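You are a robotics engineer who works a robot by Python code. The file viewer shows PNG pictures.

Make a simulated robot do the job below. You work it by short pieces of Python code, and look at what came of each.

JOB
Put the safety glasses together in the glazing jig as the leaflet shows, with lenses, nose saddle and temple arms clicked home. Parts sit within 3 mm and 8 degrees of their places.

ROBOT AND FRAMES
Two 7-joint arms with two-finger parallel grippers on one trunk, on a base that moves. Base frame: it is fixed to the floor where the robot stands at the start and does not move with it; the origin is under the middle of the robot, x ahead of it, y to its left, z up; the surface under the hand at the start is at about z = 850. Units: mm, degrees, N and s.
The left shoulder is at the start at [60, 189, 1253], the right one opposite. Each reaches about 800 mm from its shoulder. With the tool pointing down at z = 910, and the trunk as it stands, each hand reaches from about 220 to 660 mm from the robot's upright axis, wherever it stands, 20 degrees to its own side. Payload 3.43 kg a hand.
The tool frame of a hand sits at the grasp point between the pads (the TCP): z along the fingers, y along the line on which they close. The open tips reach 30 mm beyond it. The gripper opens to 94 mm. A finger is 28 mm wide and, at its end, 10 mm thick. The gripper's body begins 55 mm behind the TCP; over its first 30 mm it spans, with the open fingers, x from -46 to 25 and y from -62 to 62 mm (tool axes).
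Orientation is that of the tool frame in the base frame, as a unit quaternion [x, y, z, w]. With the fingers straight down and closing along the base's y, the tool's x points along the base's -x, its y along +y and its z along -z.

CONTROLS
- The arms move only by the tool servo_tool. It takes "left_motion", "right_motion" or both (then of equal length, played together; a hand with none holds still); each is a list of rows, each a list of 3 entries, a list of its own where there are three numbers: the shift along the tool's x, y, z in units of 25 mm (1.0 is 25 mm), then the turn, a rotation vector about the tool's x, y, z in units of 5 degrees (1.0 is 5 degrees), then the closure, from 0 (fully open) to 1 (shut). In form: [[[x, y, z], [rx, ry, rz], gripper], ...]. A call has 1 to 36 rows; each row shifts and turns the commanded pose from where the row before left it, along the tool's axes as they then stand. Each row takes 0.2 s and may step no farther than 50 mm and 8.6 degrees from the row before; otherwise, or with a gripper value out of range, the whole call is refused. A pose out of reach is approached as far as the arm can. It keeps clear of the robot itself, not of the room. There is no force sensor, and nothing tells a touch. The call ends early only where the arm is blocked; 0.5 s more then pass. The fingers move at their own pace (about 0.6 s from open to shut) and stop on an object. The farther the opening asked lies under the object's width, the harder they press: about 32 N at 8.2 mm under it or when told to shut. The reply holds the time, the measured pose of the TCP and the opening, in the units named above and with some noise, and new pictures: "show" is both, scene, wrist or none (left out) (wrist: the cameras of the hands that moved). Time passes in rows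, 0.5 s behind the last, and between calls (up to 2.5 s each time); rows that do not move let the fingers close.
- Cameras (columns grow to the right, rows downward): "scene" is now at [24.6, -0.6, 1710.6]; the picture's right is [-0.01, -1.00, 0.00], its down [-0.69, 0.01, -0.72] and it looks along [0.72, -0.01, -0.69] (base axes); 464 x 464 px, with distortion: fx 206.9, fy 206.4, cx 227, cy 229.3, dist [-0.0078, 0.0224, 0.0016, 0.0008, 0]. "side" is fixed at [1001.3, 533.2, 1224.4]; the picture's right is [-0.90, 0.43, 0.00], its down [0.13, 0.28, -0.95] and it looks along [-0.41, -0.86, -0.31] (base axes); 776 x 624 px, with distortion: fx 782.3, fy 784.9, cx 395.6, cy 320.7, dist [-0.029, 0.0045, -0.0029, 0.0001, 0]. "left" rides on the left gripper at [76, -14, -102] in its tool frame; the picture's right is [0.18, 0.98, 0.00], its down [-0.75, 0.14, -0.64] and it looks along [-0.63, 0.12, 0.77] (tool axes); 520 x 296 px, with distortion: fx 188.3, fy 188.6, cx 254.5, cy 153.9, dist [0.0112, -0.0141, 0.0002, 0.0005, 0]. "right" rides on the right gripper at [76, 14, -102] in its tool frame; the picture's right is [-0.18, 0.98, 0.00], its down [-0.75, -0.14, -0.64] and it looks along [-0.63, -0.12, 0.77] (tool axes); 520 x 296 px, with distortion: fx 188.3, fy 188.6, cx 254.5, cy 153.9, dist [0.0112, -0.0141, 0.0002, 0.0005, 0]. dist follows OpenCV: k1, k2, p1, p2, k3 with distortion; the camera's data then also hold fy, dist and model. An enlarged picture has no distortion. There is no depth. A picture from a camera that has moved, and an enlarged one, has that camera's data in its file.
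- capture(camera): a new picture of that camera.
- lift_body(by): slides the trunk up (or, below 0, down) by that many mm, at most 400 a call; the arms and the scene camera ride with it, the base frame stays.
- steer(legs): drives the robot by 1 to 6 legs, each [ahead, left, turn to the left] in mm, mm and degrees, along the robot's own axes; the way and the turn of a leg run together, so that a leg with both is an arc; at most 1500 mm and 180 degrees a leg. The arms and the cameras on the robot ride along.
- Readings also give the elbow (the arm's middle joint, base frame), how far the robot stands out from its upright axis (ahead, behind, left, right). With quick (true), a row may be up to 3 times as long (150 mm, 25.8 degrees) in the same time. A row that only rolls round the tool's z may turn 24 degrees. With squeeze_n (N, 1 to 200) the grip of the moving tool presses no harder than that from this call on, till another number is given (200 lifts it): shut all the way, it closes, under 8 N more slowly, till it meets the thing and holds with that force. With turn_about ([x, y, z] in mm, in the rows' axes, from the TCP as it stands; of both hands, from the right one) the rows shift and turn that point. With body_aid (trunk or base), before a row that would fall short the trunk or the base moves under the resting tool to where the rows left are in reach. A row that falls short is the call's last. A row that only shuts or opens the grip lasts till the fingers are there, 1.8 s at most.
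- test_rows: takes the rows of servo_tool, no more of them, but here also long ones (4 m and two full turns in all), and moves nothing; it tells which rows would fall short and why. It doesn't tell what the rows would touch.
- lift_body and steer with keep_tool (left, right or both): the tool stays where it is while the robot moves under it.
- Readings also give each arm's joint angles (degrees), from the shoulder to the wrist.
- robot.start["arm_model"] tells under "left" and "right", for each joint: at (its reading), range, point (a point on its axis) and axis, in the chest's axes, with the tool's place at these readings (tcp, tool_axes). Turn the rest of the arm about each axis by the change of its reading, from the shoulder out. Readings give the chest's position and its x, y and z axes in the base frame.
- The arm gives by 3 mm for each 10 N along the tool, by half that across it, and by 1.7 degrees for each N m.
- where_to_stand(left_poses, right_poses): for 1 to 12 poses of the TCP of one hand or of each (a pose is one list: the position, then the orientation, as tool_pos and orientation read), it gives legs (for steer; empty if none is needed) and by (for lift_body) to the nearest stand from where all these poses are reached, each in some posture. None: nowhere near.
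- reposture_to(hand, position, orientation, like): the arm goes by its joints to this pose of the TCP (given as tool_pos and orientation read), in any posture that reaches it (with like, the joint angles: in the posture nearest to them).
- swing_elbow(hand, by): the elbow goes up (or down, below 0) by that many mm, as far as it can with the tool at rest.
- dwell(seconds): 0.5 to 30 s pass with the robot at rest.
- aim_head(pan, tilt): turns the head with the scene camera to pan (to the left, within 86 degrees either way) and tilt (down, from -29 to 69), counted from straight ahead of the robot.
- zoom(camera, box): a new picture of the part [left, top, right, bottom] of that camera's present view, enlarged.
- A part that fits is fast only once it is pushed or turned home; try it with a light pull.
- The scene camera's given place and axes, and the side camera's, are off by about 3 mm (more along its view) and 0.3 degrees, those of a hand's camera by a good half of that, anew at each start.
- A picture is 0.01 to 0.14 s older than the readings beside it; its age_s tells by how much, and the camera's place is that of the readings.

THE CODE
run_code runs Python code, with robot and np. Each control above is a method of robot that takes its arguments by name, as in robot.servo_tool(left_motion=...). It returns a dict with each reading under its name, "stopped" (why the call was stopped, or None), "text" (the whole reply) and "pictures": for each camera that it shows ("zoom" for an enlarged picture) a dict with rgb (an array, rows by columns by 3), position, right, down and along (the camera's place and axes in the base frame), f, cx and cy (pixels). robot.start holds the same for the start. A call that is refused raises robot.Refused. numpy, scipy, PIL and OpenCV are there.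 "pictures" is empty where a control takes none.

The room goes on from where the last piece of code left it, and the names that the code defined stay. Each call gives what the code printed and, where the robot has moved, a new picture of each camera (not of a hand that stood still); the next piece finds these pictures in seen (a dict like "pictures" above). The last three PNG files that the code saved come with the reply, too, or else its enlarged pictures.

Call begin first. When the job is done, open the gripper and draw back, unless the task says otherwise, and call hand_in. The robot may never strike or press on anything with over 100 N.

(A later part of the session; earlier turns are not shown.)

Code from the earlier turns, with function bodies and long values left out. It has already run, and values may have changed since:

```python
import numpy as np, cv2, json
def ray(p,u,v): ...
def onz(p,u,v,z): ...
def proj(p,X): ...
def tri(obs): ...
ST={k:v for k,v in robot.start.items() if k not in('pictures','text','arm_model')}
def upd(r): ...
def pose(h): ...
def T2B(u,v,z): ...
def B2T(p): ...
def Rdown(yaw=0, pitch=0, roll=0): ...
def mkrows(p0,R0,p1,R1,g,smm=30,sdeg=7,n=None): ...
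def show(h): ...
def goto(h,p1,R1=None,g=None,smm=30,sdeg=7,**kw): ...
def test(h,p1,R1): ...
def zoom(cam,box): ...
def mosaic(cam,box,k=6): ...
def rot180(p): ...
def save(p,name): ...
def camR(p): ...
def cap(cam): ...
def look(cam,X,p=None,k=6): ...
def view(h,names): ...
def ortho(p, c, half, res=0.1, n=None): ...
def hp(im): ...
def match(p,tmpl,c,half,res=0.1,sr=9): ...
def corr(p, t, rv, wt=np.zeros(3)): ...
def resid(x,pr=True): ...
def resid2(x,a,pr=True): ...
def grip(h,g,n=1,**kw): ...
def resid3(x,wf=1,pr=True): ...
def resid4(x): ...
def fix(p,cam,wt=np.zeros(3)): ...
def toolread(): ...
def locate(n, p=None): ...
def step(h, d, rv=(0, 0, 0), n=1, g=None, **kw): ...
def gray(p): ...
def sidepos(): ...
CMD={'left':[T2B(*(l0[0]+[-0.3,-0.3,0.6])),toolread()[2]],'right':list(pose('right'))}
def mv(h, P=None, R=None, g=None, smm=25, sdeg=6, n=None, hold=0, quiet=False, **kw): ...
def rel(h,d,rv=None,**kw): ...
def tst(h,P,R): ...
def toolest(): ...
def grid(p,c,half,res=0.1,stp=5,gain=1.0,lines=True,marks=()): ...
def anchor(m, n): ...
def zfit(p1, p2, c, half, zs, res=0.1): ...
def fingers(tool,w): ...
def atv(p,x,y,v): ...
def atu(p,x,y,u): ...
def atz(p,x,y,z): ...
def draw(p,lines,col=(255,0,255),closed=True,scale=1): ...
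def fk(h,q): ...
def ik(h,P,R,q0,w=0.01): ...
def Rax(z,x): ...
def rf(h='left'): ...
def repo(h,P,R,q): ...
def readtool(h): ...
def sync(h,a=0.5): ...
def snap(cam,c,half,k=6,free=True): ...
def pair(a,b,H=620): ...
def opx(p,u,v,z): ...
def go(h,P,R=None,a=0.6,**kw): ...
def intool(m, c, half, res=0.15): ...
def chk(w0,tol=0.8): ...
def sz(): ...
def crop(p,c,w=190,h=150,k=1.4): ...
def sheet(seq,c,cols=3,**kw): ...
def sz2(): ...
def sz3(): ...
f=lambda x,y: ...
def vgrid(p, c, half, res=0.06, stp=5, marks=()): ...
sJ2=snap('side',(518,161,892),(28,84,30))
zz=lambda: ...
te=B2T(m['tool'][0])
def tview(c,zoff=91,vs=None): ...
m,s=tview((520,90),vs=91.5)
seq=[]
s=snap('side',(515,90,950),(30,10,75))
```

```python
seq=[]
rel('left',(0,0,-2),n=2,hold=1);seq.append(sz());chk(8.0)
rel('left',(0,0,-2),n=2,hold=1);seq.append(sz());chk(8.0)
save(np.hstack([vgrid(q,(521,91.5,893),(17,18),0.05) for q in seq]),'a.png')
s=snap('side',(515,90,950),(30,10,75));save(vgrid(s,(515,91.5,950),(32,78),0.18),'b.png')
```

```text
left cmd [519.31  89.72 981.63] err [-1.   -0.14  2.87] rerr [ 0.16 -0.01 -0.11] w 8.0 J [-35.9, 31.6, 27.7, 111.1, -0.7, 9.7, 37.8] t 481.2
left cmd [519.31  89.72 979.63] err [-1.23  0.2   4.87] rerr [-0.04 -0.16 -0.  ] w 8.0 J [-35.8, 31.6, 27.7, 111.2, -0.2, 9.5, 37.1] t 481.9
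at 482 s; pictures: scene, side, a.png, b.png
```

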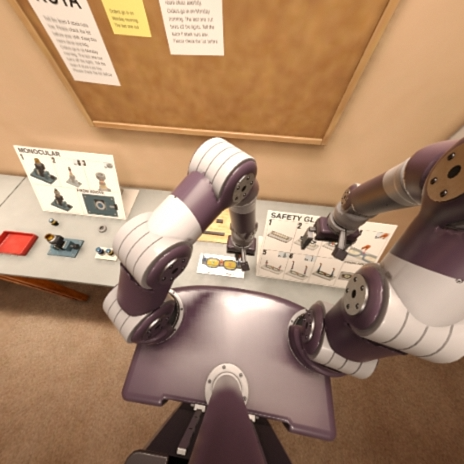

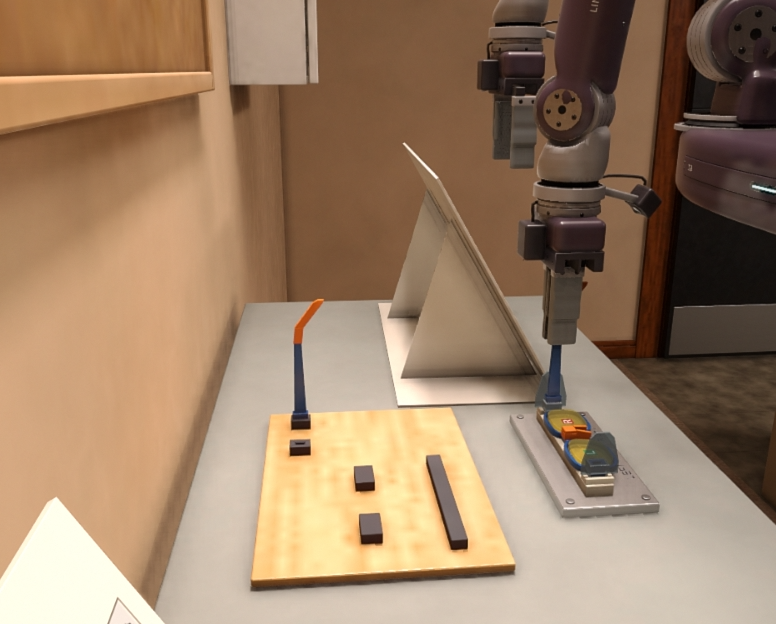

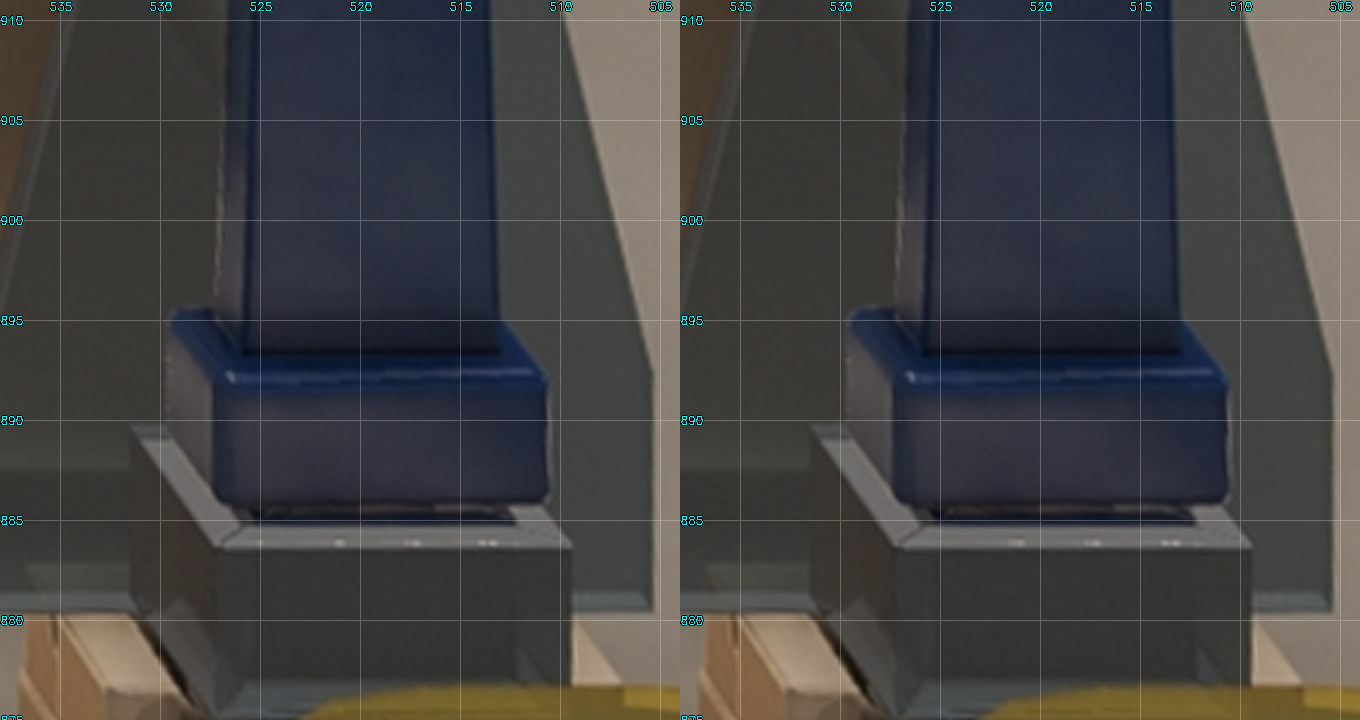

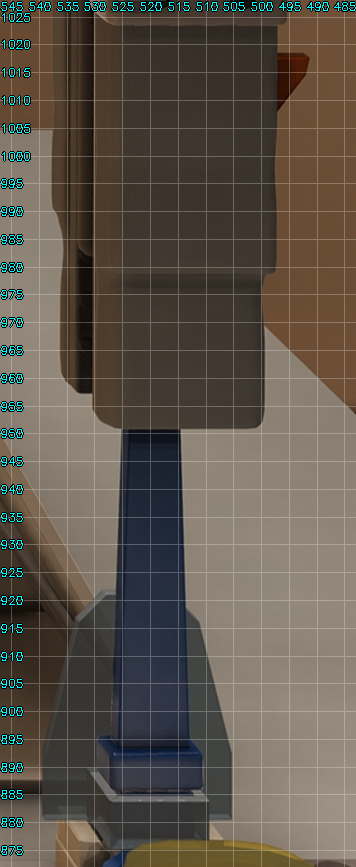

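```python
seq=[]
rel('left',(0,0,-2),n=2,hold=1);seq.append(sz());chk(8.0)
rel('left',(0,0,-2),n=2,hold=1);seq.append(sz());chk(8.0)
s=snap('side',(515,90,950),(30,10,75));save(vgrid(s,(515,91.5,950),(32,78),0.18),'b.png')
save(np.hstack([vgrid(q,(521,91.5,893),(17,18),0.05) for q in seq]),'a.png')
```

```text
left cmd [519.31  89.72 977.63] err [-1.45  0.23  6.77] rerr [-0.06 -0.05 -0.  ] w 8.0 J [-35.7, 31.7, 27.7, 111.1, 0.2, 9.6, 36.7] t 482.6
left cmd [519.31  89.72 975.63] err [-1.23  0.2   8.67] rerr [-0.08  0.06  0.11] w 8.0 J [-35.6, 31.8, 27.6, 111.0, 0.6, 9.8, 36.2] t 483.3
at 483 s; pictures: scene, side, b.png, a.png
```

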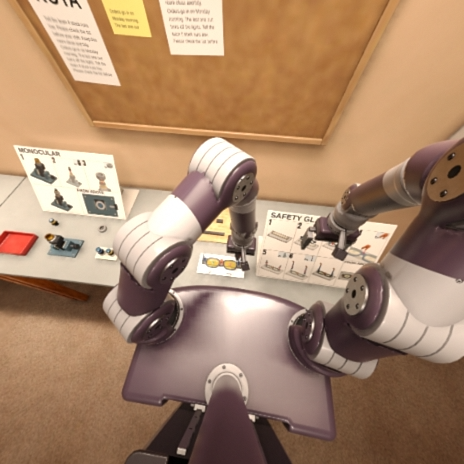

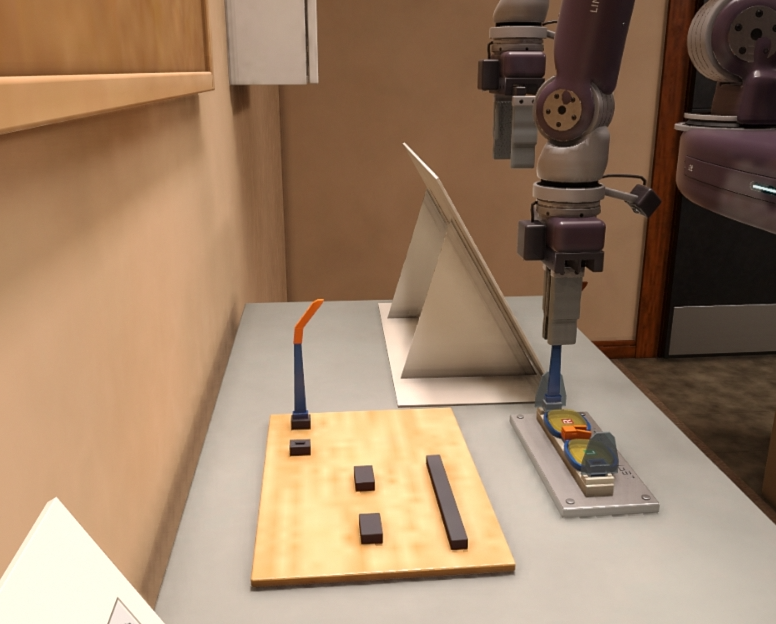

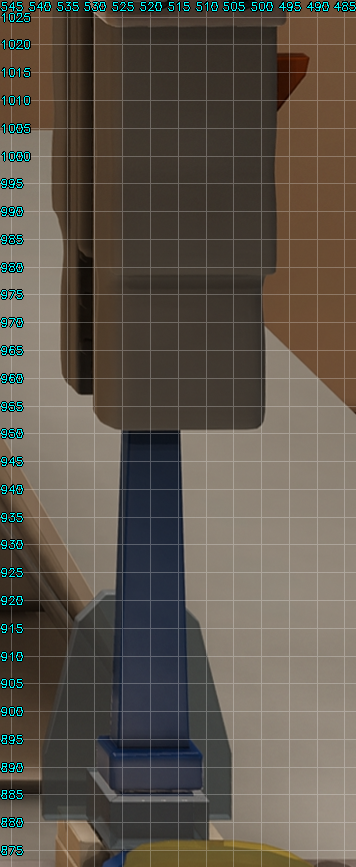

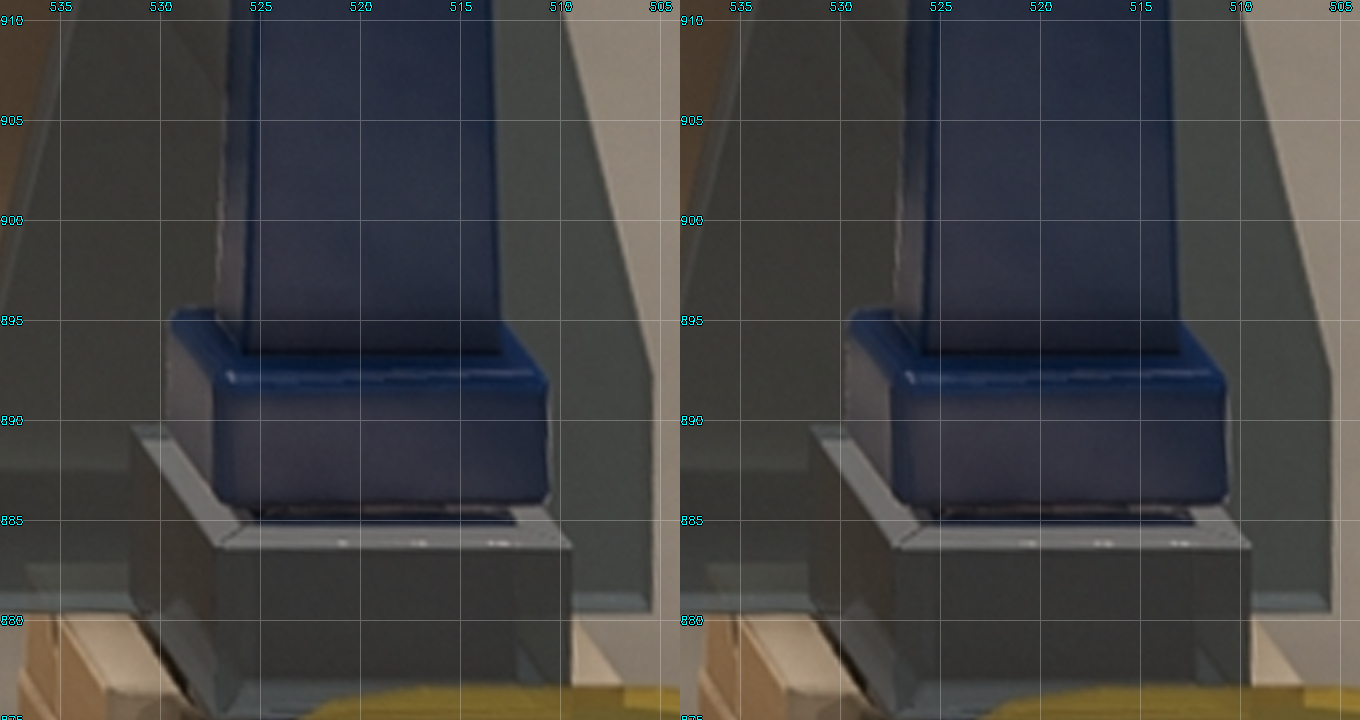

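```python
seq=[]
rel('left',(0,0,8.7),n=3,hold=1);seq.append(sz());chk(8.0)
rel('left',(0,0,3.2),n=2,hold=1);seq.append(sz());chk(8.0)
save(np.hstack([vgrid(q,(521,91.5,888),(17,20),0.05) for q in seq]),'a.png')
s=snap('side',(518,161,892),(28,84,30));save(pair(sJ2,s,760),'b.png')
```

```text
left cmd [519.31  89.72 984.33] err [-0.6   0.22  0.97] rerr [-0.08  0.06  0.11] w 8.0 J [-35.6, 31.4, 27.8, 111.3, 0.4, 9.6, 36.5] t 484.4
left cmd [519.31  89.72 987.53] err [ 0.41  1.24 -0.73] rerr [-0.06 -0.05 -0.  ] w 8.0 J [-35.6, 31.0, 27.7, 111.6, 0.1, 9.7, 36.6] t 485.2
at 485 s; pictures: scene, side, a.png, b.png
```

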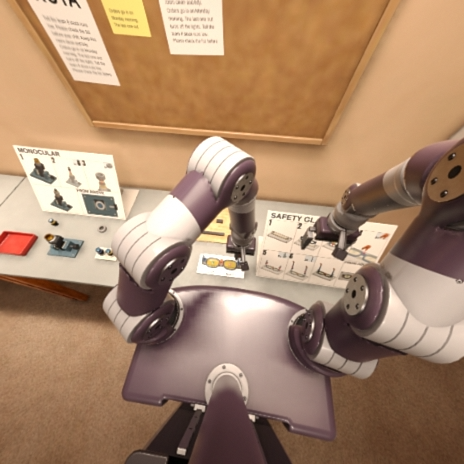

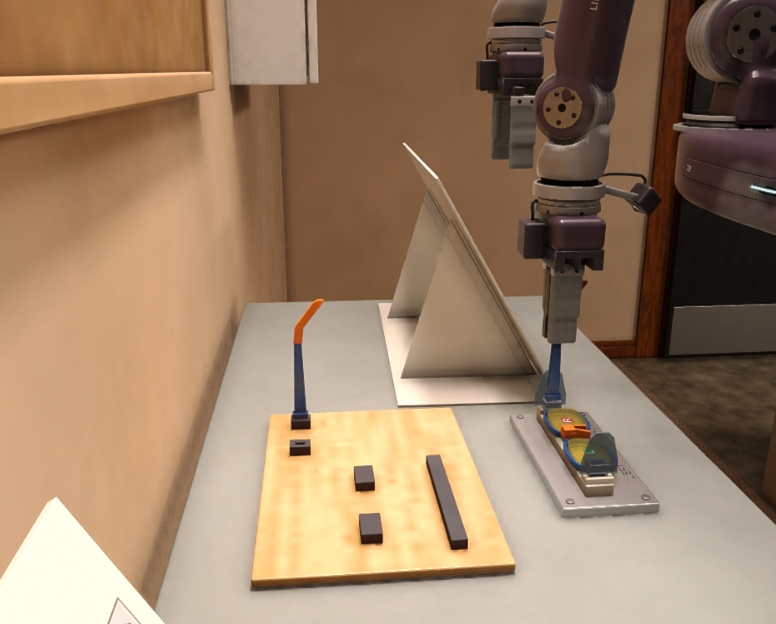

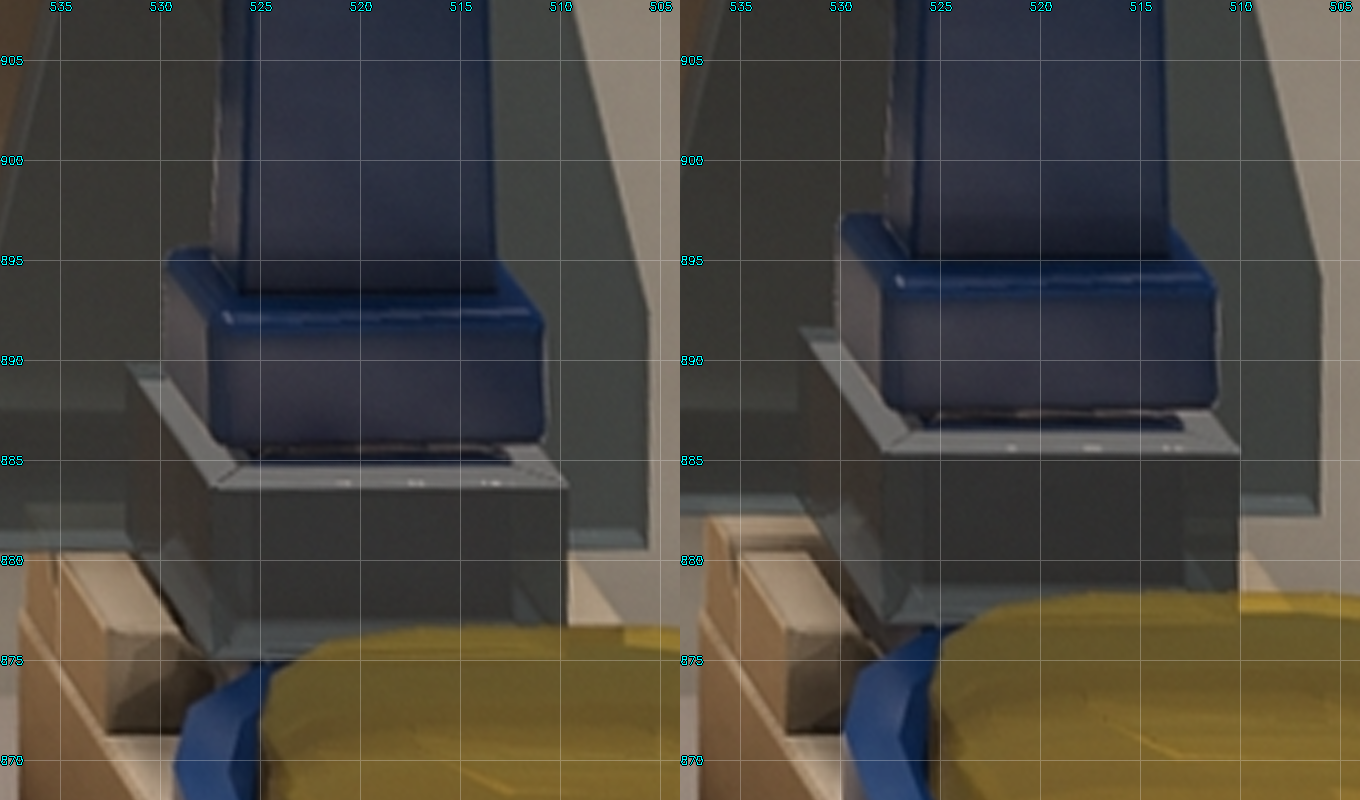

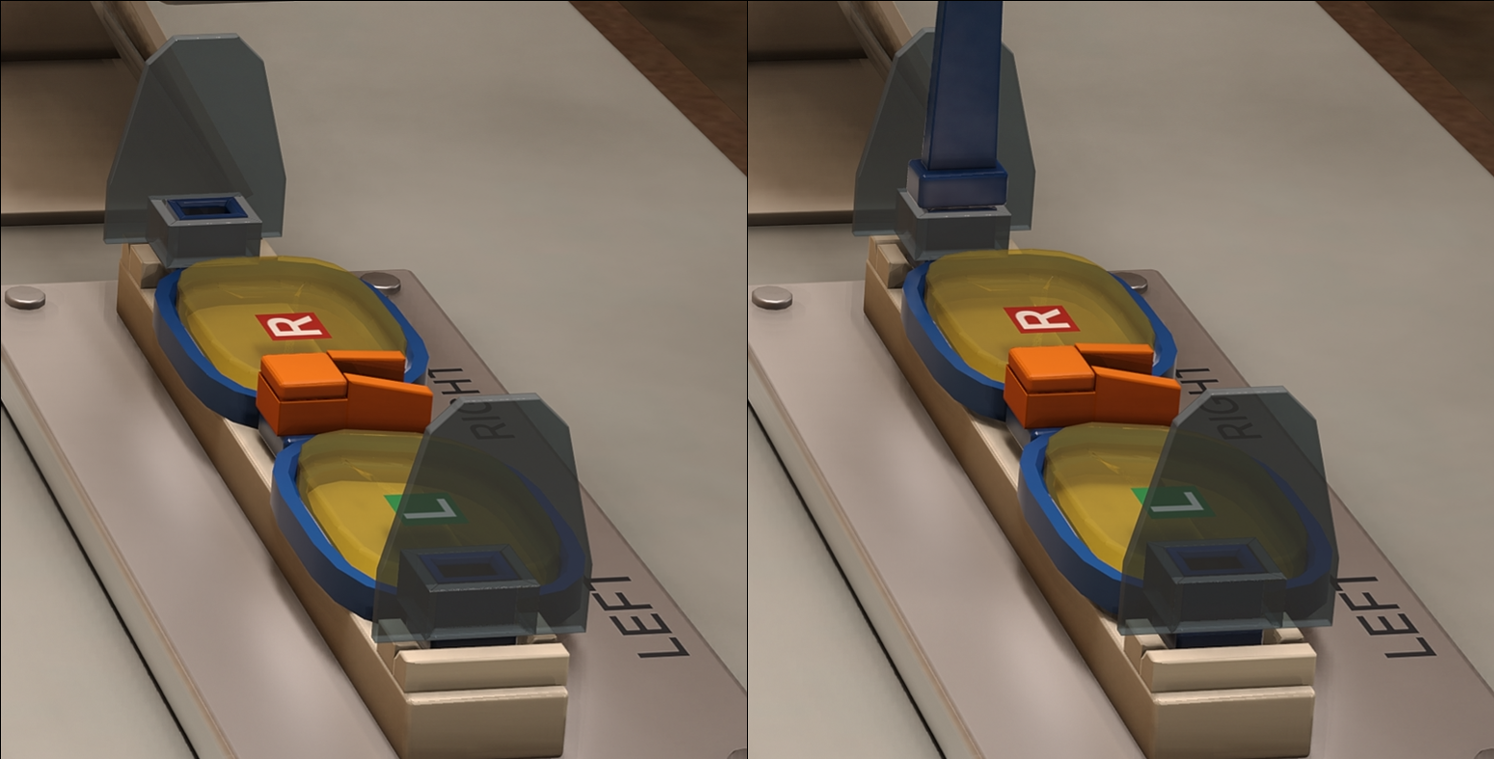

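```python
rel('left',(0,0,-4),n=2,hold=1);a=sz()
rel('left',(0,0,0.8),n=1)
grip('left',1-24/94,3,squeeze_n=200);print(ST['left_width'])
rel('left',(0,0,80),n=5,hold=1)
b=sz()
save(np.hstack([vgrid(q,(521,91.5,888),(17,20),0.05) for q in (a,b)]),'a.png')
s=snap('side',(518,161,892),(28,84,30));save(pair(sJ2,s,760),'b.png')
```

```text
left cmd [519.31  89.72 983.53] err [0.35 0.25 0.17] rerr [0.01 0.2  0.11] w 8.0 J [-35.6, 31.6, 27.7, 111.1, 0.2, 9.8, 36.6] t 485.9
left cmd [519.31  89.72 984.33] err [ 0.22  0.31 -0.63] rerr [ 0.05 -0.03 -0.  ] w 8.0 J [-35.6, 31.5, 27.8, 111.1, 0.2, 9.7, 36.6] t 486.2
24.2
left cmd [ 519.31   89.72 1064.33] err [-1.02 -0.36  1.67] rerr [ 0.13 -0.48 -0.13] w 24.2 J [-36.1, 19.5, 22.4, 116.7, -0.8, 21.1, 38.0] t 488.6
at 489 s; pictures: scene, left, side, a.png, b.png
```

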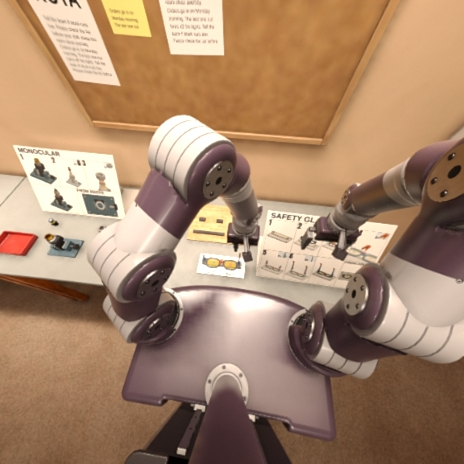

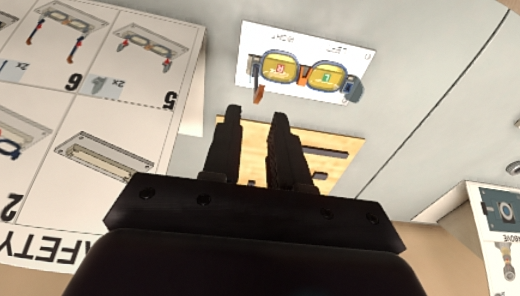

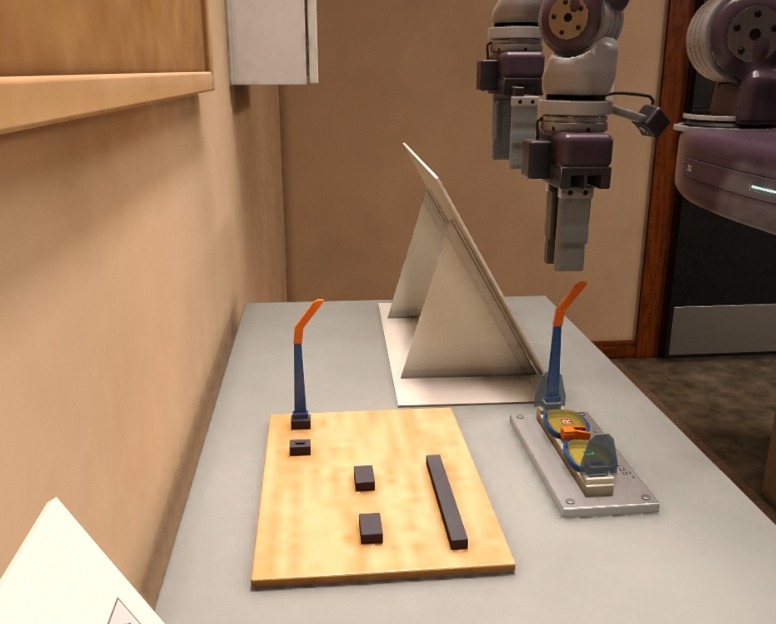

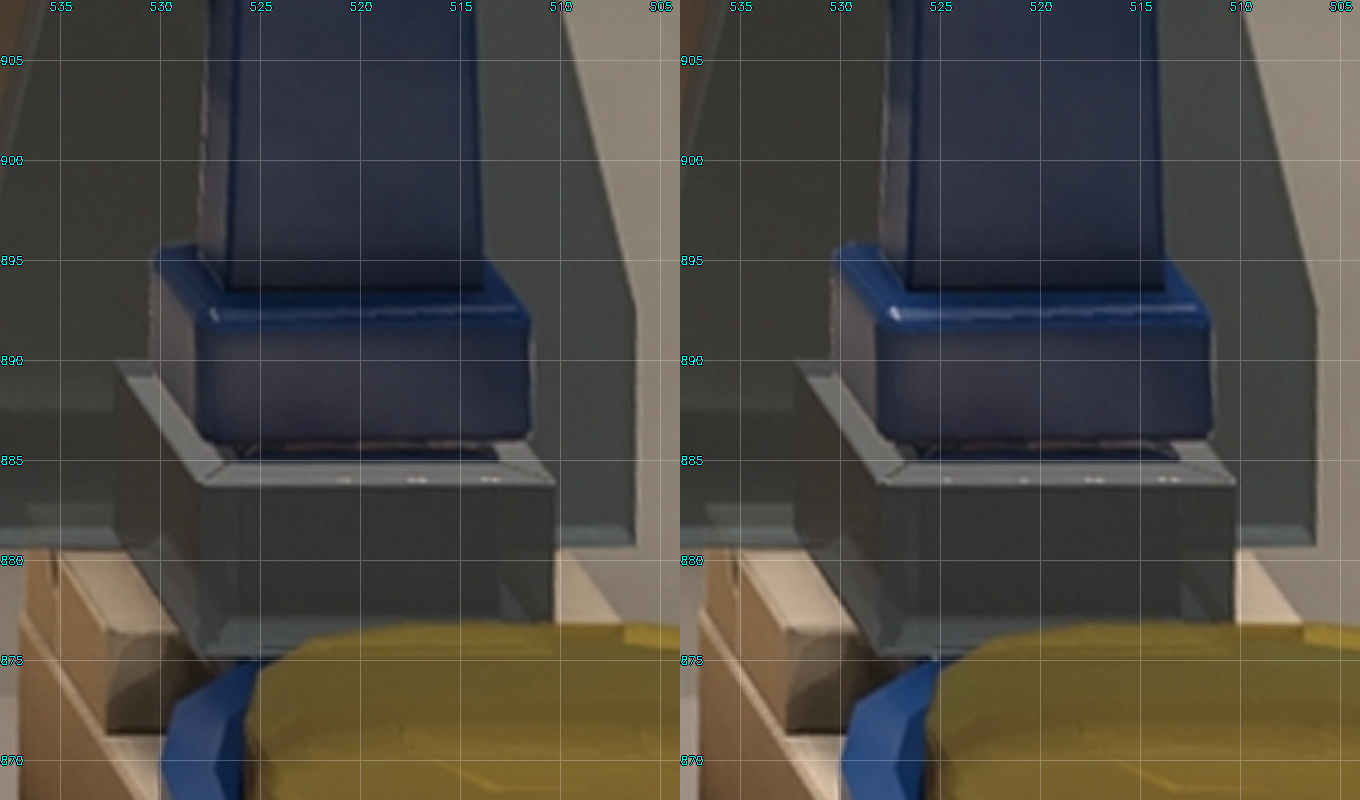

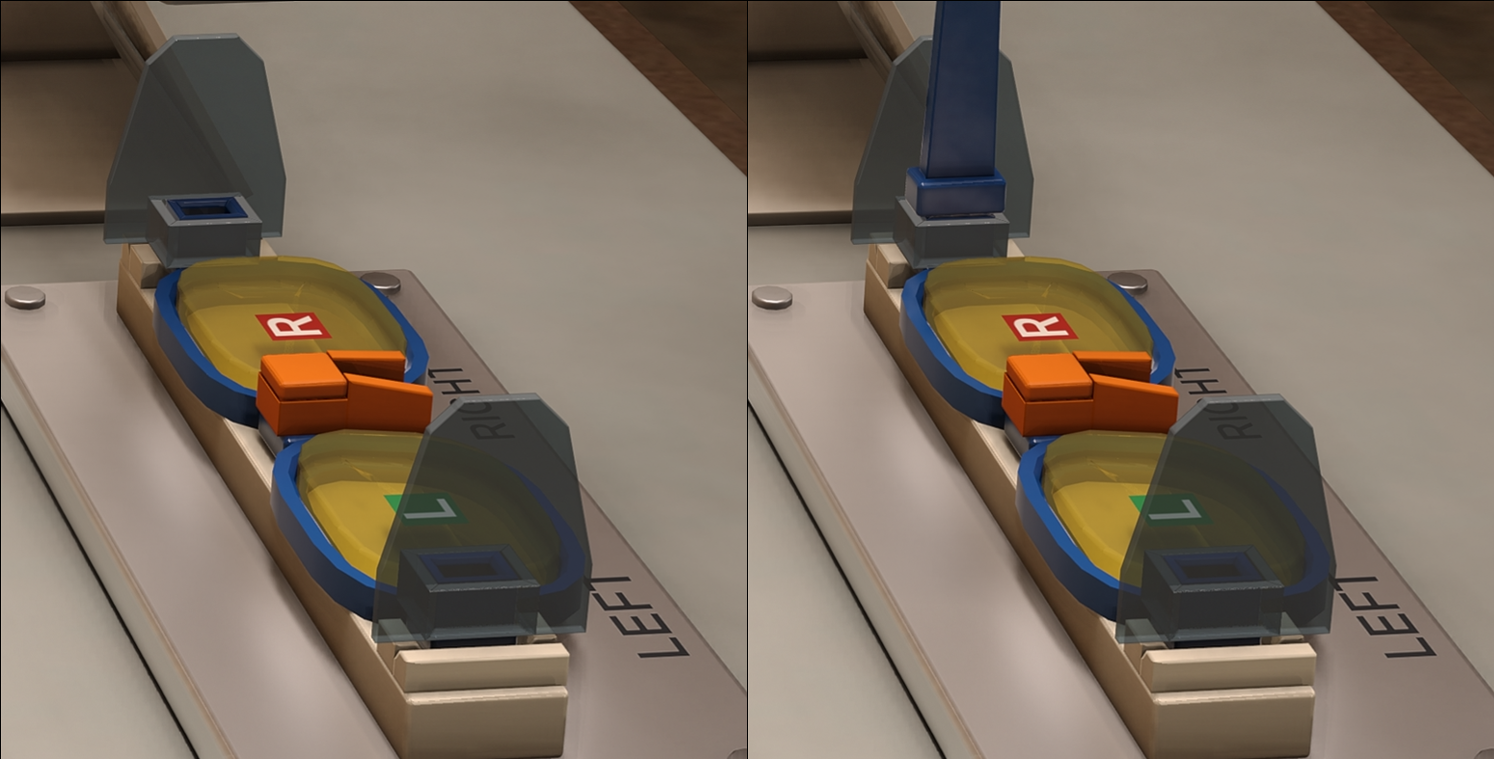

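```python
mv('left',(700,95,1058),Rdown(0.8,0))
go('left',(788.5,74.4,1048),Rdown(0.8,0),hold=1)
m=snap('left',(780,74,960),(25,20,45));te=B2T(m['tool'][0]);print(te)
save(np.hstack([grid(m,(770,74,1001),(18,16),0.07),grid(m,(789,74,877),(18,16),0.07)]),'a.png')
```

```text
left cmd [ 700.   95. 1058.] err [ 1.89 -0.73 -0.7 ] rerr [-0.27 -0.4   0.05] w 24.2 J [-22.2, 44.5, 11.2, 81.5, 0.0, 42.4, 23.3] t 490.8
STOPPED None time: 491.9
left_tool_pos: [747.9, -193.6, 1049.2]
left_orientation: [0.169, 0.986, -0.001, 0.002]
left_width: 24.2
left_joint angles: [-21.1, 61.1, 3.4, 59.6, 0.0, 55.3, 22.3]
left_elbow: [560.6, -30.7, 1381.7]
left hand out of reach, approached as far as the arm can: row 4 (row 4: joint 6 at its end (1 is at the shoulder); short by 21.0 mm and 0.0 degrees)
right_tool_pos: [435.5, -321.2, 1138.7]
right_orientation: [0.177, 0.984, 0.0, -0.002]
right_width: 93.6
right_joint angles: [10.4, 9.3, 6.1, 135.4, -0.4, 29.3, -10.3]
right_elbow: [295.3, -237.8, 1564.0]
left joints allow a turn about the tool's z of: [190.0, -150.0]
trunk travel left (down, up): [-835.0, 155.0]
robot x, y, heading: [219.8, 14.1, -20.7]
stands out: [616.0, 231.0, 273.0, 300.0]
chest position: [221.0, 11.2, 1265.1]
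chest axes: [[0.9359, -0.3523, -0.0018], [0.3523, 0.9359, 0.0007], [0.0014, -0.0013, 1.0]]
head pan, tilt: [8.0, 60.1]
Traceback (most recent call last):
  File "code125", line 2, in <module>
    go('left',(788.5,74.4,1048),Rdown(0.8,0),hold=1)
    ~~^^^^^^^^^^^^^^^^^^^^^^^^^^^^^^^^^^^^^^^^^^^^^^
  File "code61", line 3, in go
    r=mv(h,P,R,quiet=True,**kw);p,tc,Rt,tm=readtool(h);Pc,Rc=CMD[h]
  File "code28", line 11, in mv
    print('STOPPED',r['stopped'],r['text']);CMD[h]=list(pose(h));raise RuntimeError('stopped')
                                                                 ^^^^^^^^^^^^^^^^^^^^^^^^^^^^^
RuntimeError: stopped
at 492 s; pictures: scene, left, side
```

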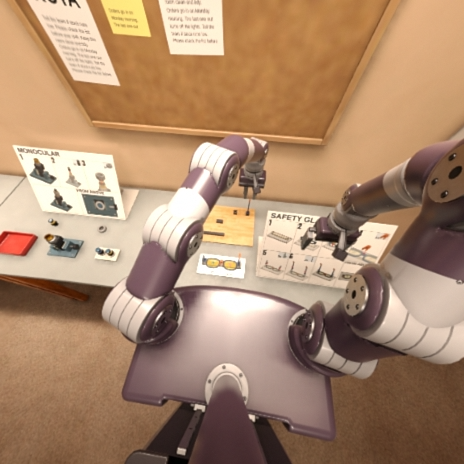

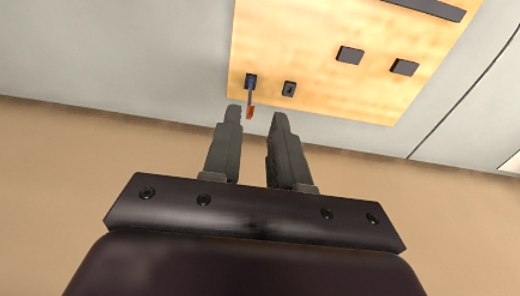

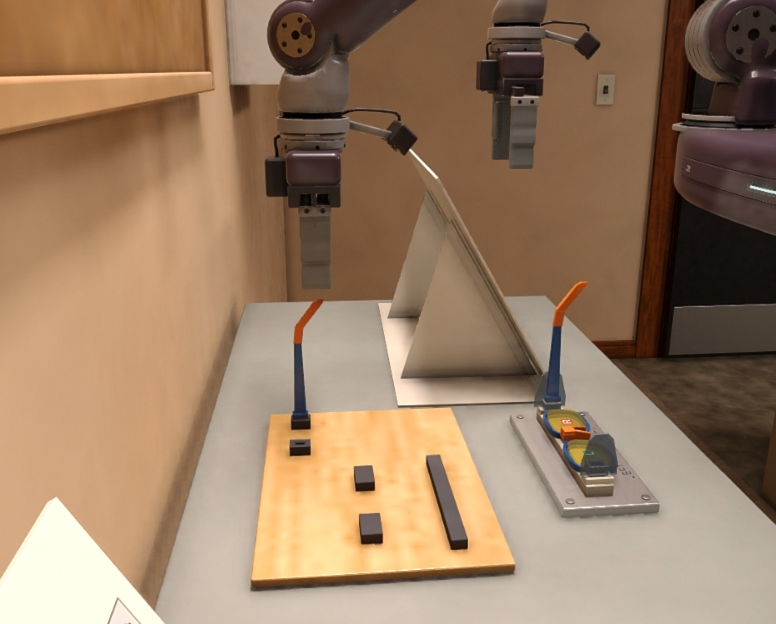

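```python
go('left',(762,74.4,1045),Rdown(0.8,0),hold=1)
m=snap('left',(780,74,960),(25,20,45));te=B2T(m['tool'][0]);print(te)
save(np.hstack([grid(m,(770,74,1001),(18,16),0.07),grid(m,(789,74,877),(18,16),0.07)]),'a.png')
for P in [(775,74.4,1005),(788.5,74.4,968),(788.5,74.4,990),(788.5,74.4,1000)]: tst('left',P,Rdown(0.8,0))
print([ (j['range']) for j in robot.start['arm_model']['left']['joints']] if 'joints' in robot.start['arm_model']['left'] else robot.start['arm_model']['left'].keys())
```

```text
left to [ 762.    74.4 1045. ] err [-0.4  -0.99  1.15] rerr [-0.12 -0.42 -0.01] w 24.2 J [-21.8, 60.1, 4.3, 61.3, 0.0, 53.8, 22.9] t 492.5
[ 761.67   73.57 1045.96]
every row is in reach
left hand would fall short: row 2 (row 2: joint 6 at its end (1 is at the shoulder); short by 7.0 mm and 0.0 degrees; the last pose is in reach with the trunk moved by 50.0 mm; with body_aid the robot looks for a place from which the rows are in reach)
left hand would fall short: row 2 (row 2: joint 6 at its end (1 is at the shoulder); short by 18.0 mm and 0.0 degrees; the last pose is in reach with the trunk moved by 50.0 mm; with body_aid the robot looks for a place from which the rows are in reach)
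left hand would fall short: row 2 (row 2: joint 6 at its end (1 is at the shoulder); short by 19.0 mm and 0.0 degrees; the last pose is in reach with the trunk moved by 50.0 mm; with body_aid the robot looks for a place from which the rows are in reach)
dict_keys(['at', 'range', 'point', 'axis', 'slides', 'tcp', 'tool_axes'])
at 493 s; pictures: scene, left, side, a.png
```

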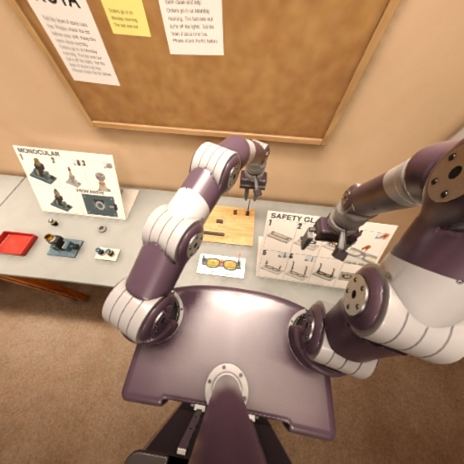

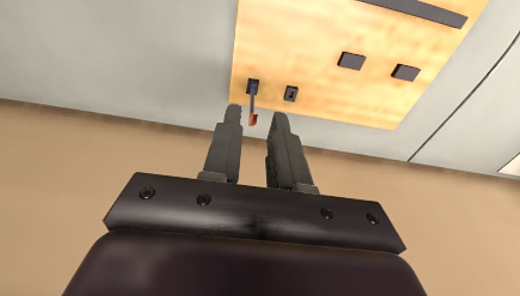

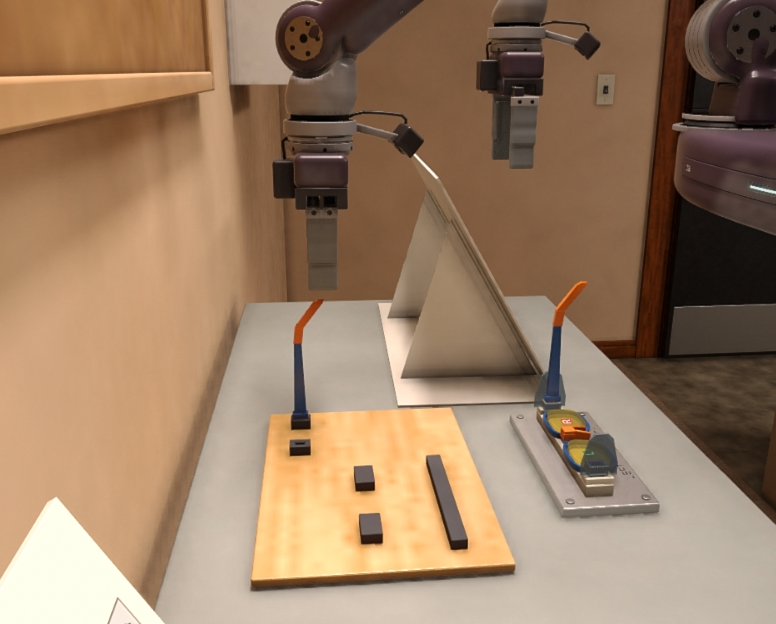

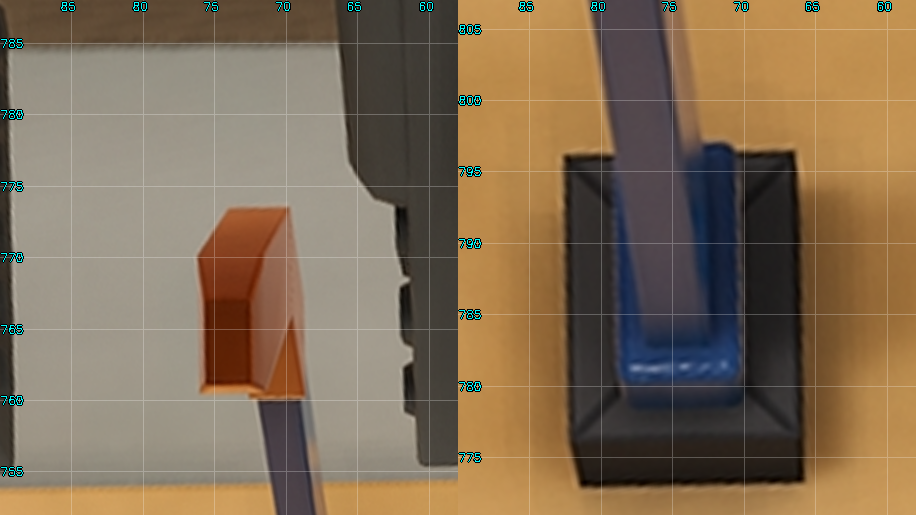

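```python
r=upd(robot.lift_body(by=55));print(r['stopped'])
for h in('left','right'):
    p,R=pose(h);print(h,B2T(p-CMD[h][0]));CMD[h][0]=CMD[h][0]+np.array([0,0,55.])
sync('left',0.6)
for P in [(770,74.4,1045),(788.5,74.4,968),(788.5,74.4,990),(788.5,74.4,1000)]: tst('left',P,Rdown(0.8,0))
```

```text
None
left [ 2.23 -0.71 54.71]
right [ 0.44 -1.66 54.5 ]
sync left [ 1.85 -0.39 -0.52] [0.02 0.12 0.02]
every row is in reach
every row is in reach
every row is in reach
every row is in reach
at 494 s; pictures: scene, right, left, side
```

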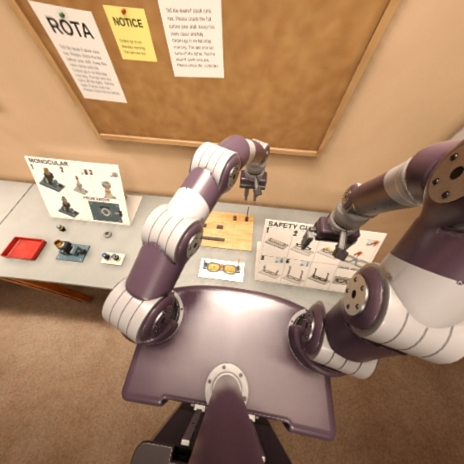

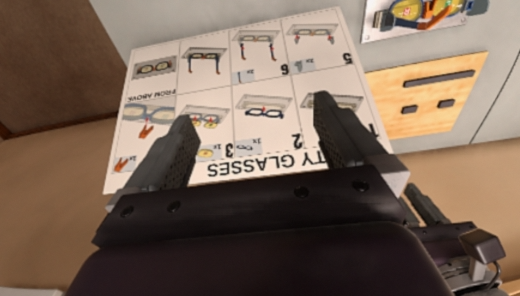

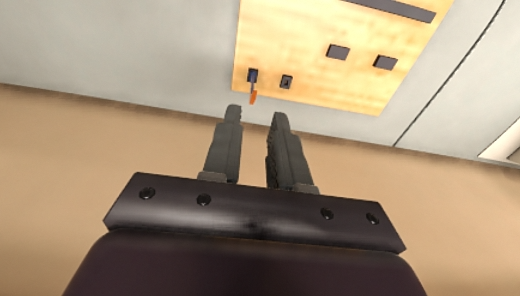

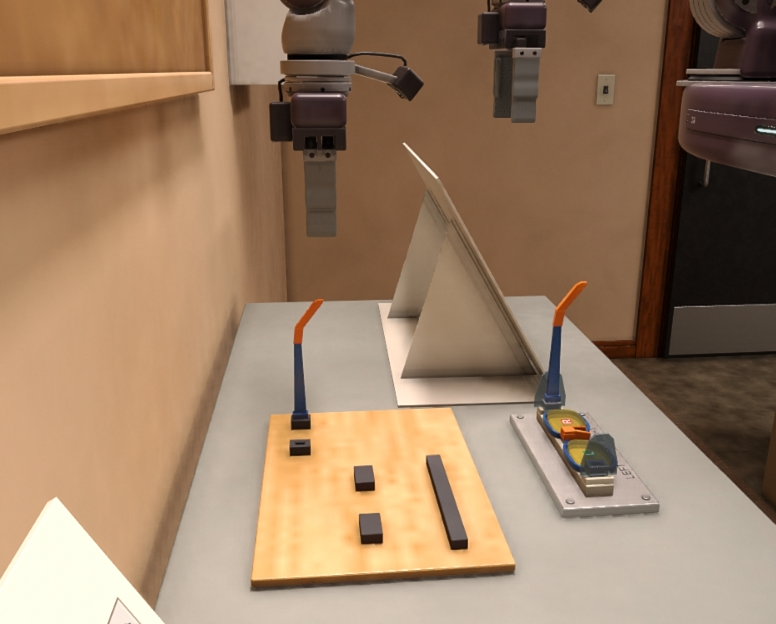

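```python
go('left',(770,74.4,1045),Rdown(0.8,0),smm=15,hold=1)
m=snap('left',(780,74,960),(25,20,45));te=B2T(m['tool'][0]);print(te)
save(np.hstack([grid(m,(770,74,1001),(18,16),0.07),grid(m,(789,74,877),(18,16),0.07)]),'b.png')
assert abs(te[1]-74.4)<3
go('left',(788.5,74.4,968),Rdown(0.8,0),smm=12,hold=1)
m=snap('left',(785,74,930),(25,22,65))
s=snap('side',(785,74,945),(25,22,75))
te=B2T(m['tool'][0]);print(te)
save(pair(s,grid(m,(785,74,te[2]-30),(18,22),0.07,marks=fingers(m['tool'],24)),700),'a.png')
```

```text
left to [ 770.    74.4 1045. ] err [-0.61 -0.61 -0.32] rerr [-0.    0.   -0.05] w 24.2 J [-21.5, 67.5, 5.7, 54.8, 0.0, 51.8, 22.6] t 495.2
[ 769.49   73.89 1044.74]
left to [788.5  74.4 968. ] err [0.69 0.17 1.8 ] rerr [ 0.03 -0.09 -0.03] w 24.2 J [-20.7, 89.4, -5.3, 40.8, 0.0, 54.9, 21.8] t 497.3
[789.08  74.54 969.51]
at 497 s; pictures: scene, left, side, b.png, a.png
```

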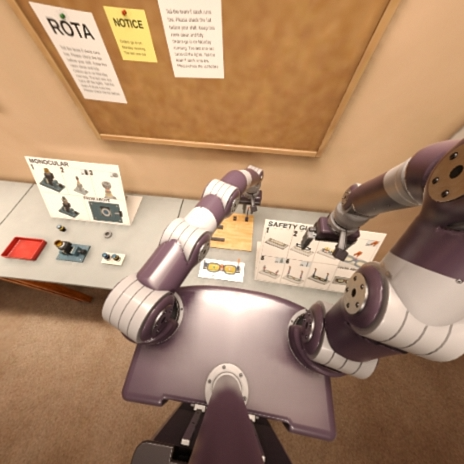

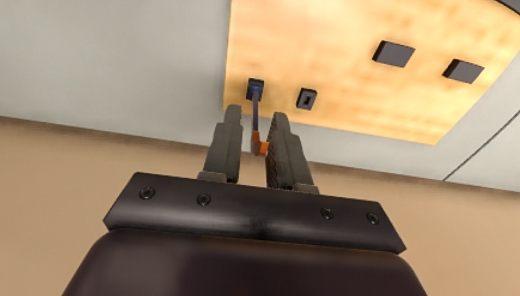

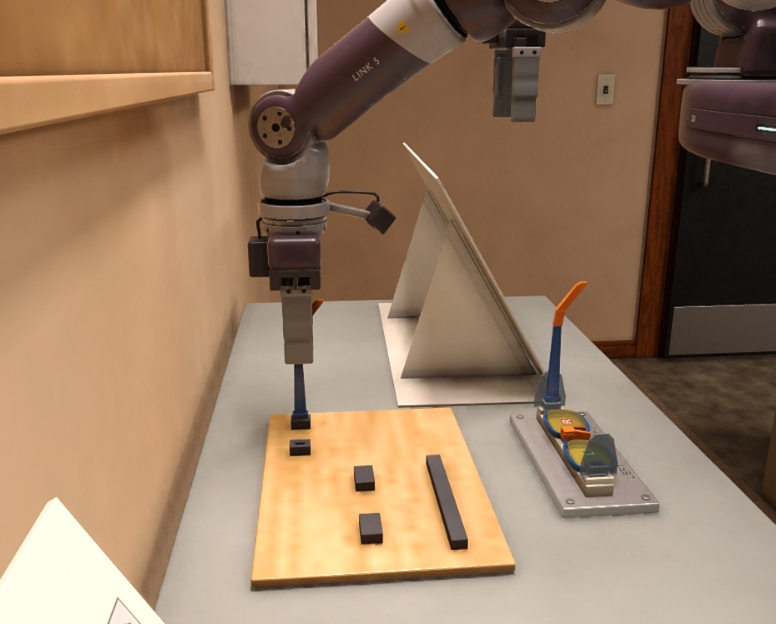

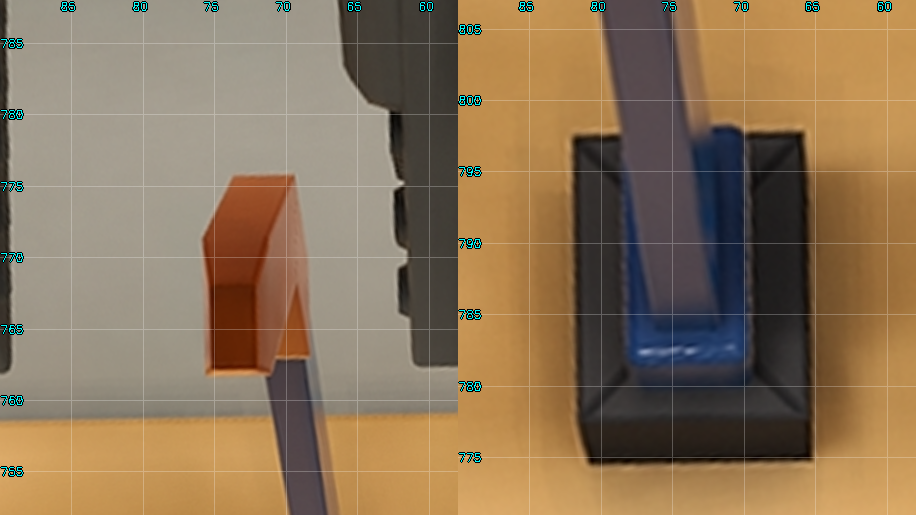

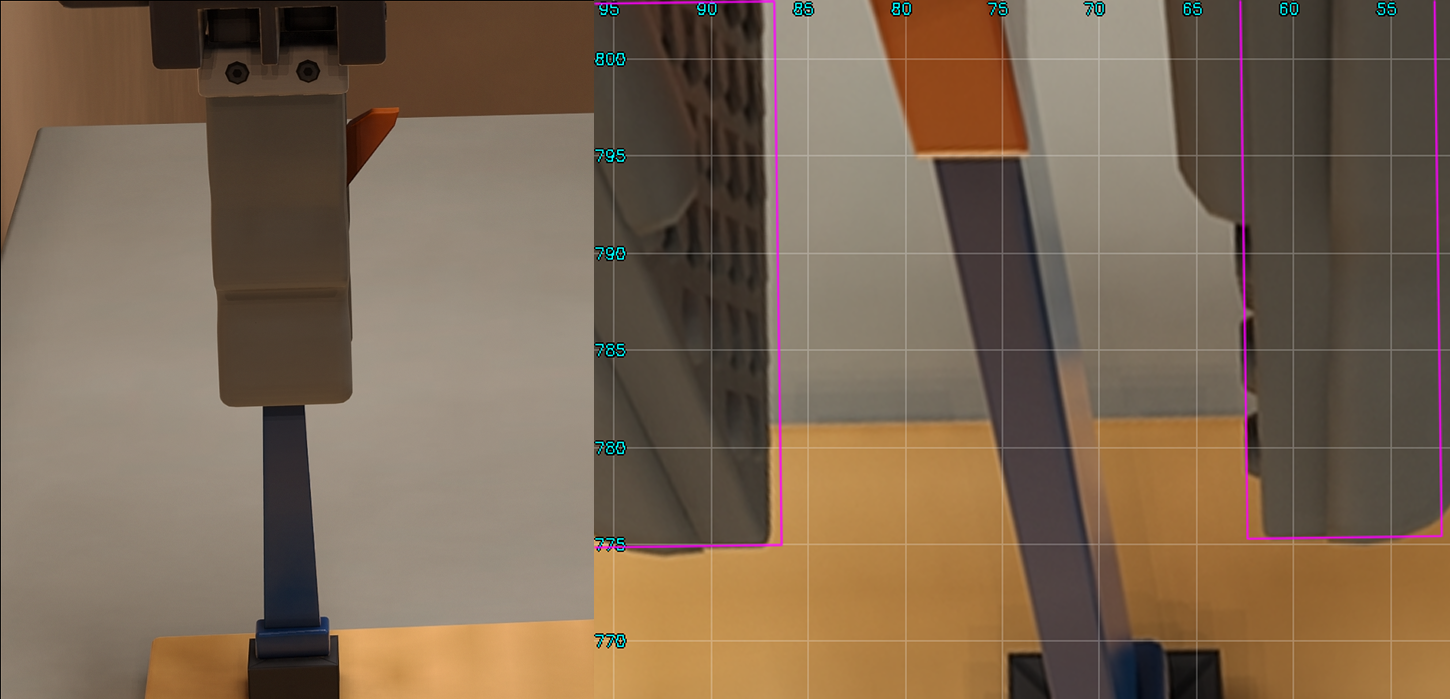

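```python
grip('left',1-12/94,2);print(ST['left_width'])
grip('left',1-8/94,2);print(ST['left_width'])
grip('left',1.0,1,squeeze_n=30);print(ST['left_width'])
w0=ST['left_width']
zz=lambda: snap('side',(790,74,890),(22,10,30))
seq=[zz()]
tst('left',B2T(CMD['left'][0])+[0,0,20],CMD['left'][1])
rel('left',(0,0,5),n=2,hold=1);seq.append(zz())
save(np.hstack([vgrid(q,(790,76.4,880),(16,20),0.05) for q in seq]),'a.png')
```

```text
11.8
9.2
8.0
every row is in reach
left cmd [788.91  74.5  974.08] err [ 0.64  0.69 -0.48] rerr [0.09 0.08 0.07] w 8.0 J [-20.6, 88.7, -5.2, 41.3, 0.0, 55.2, 21.7] t 500.4
at 500 s; pictures: scene, left, side, a.png
```

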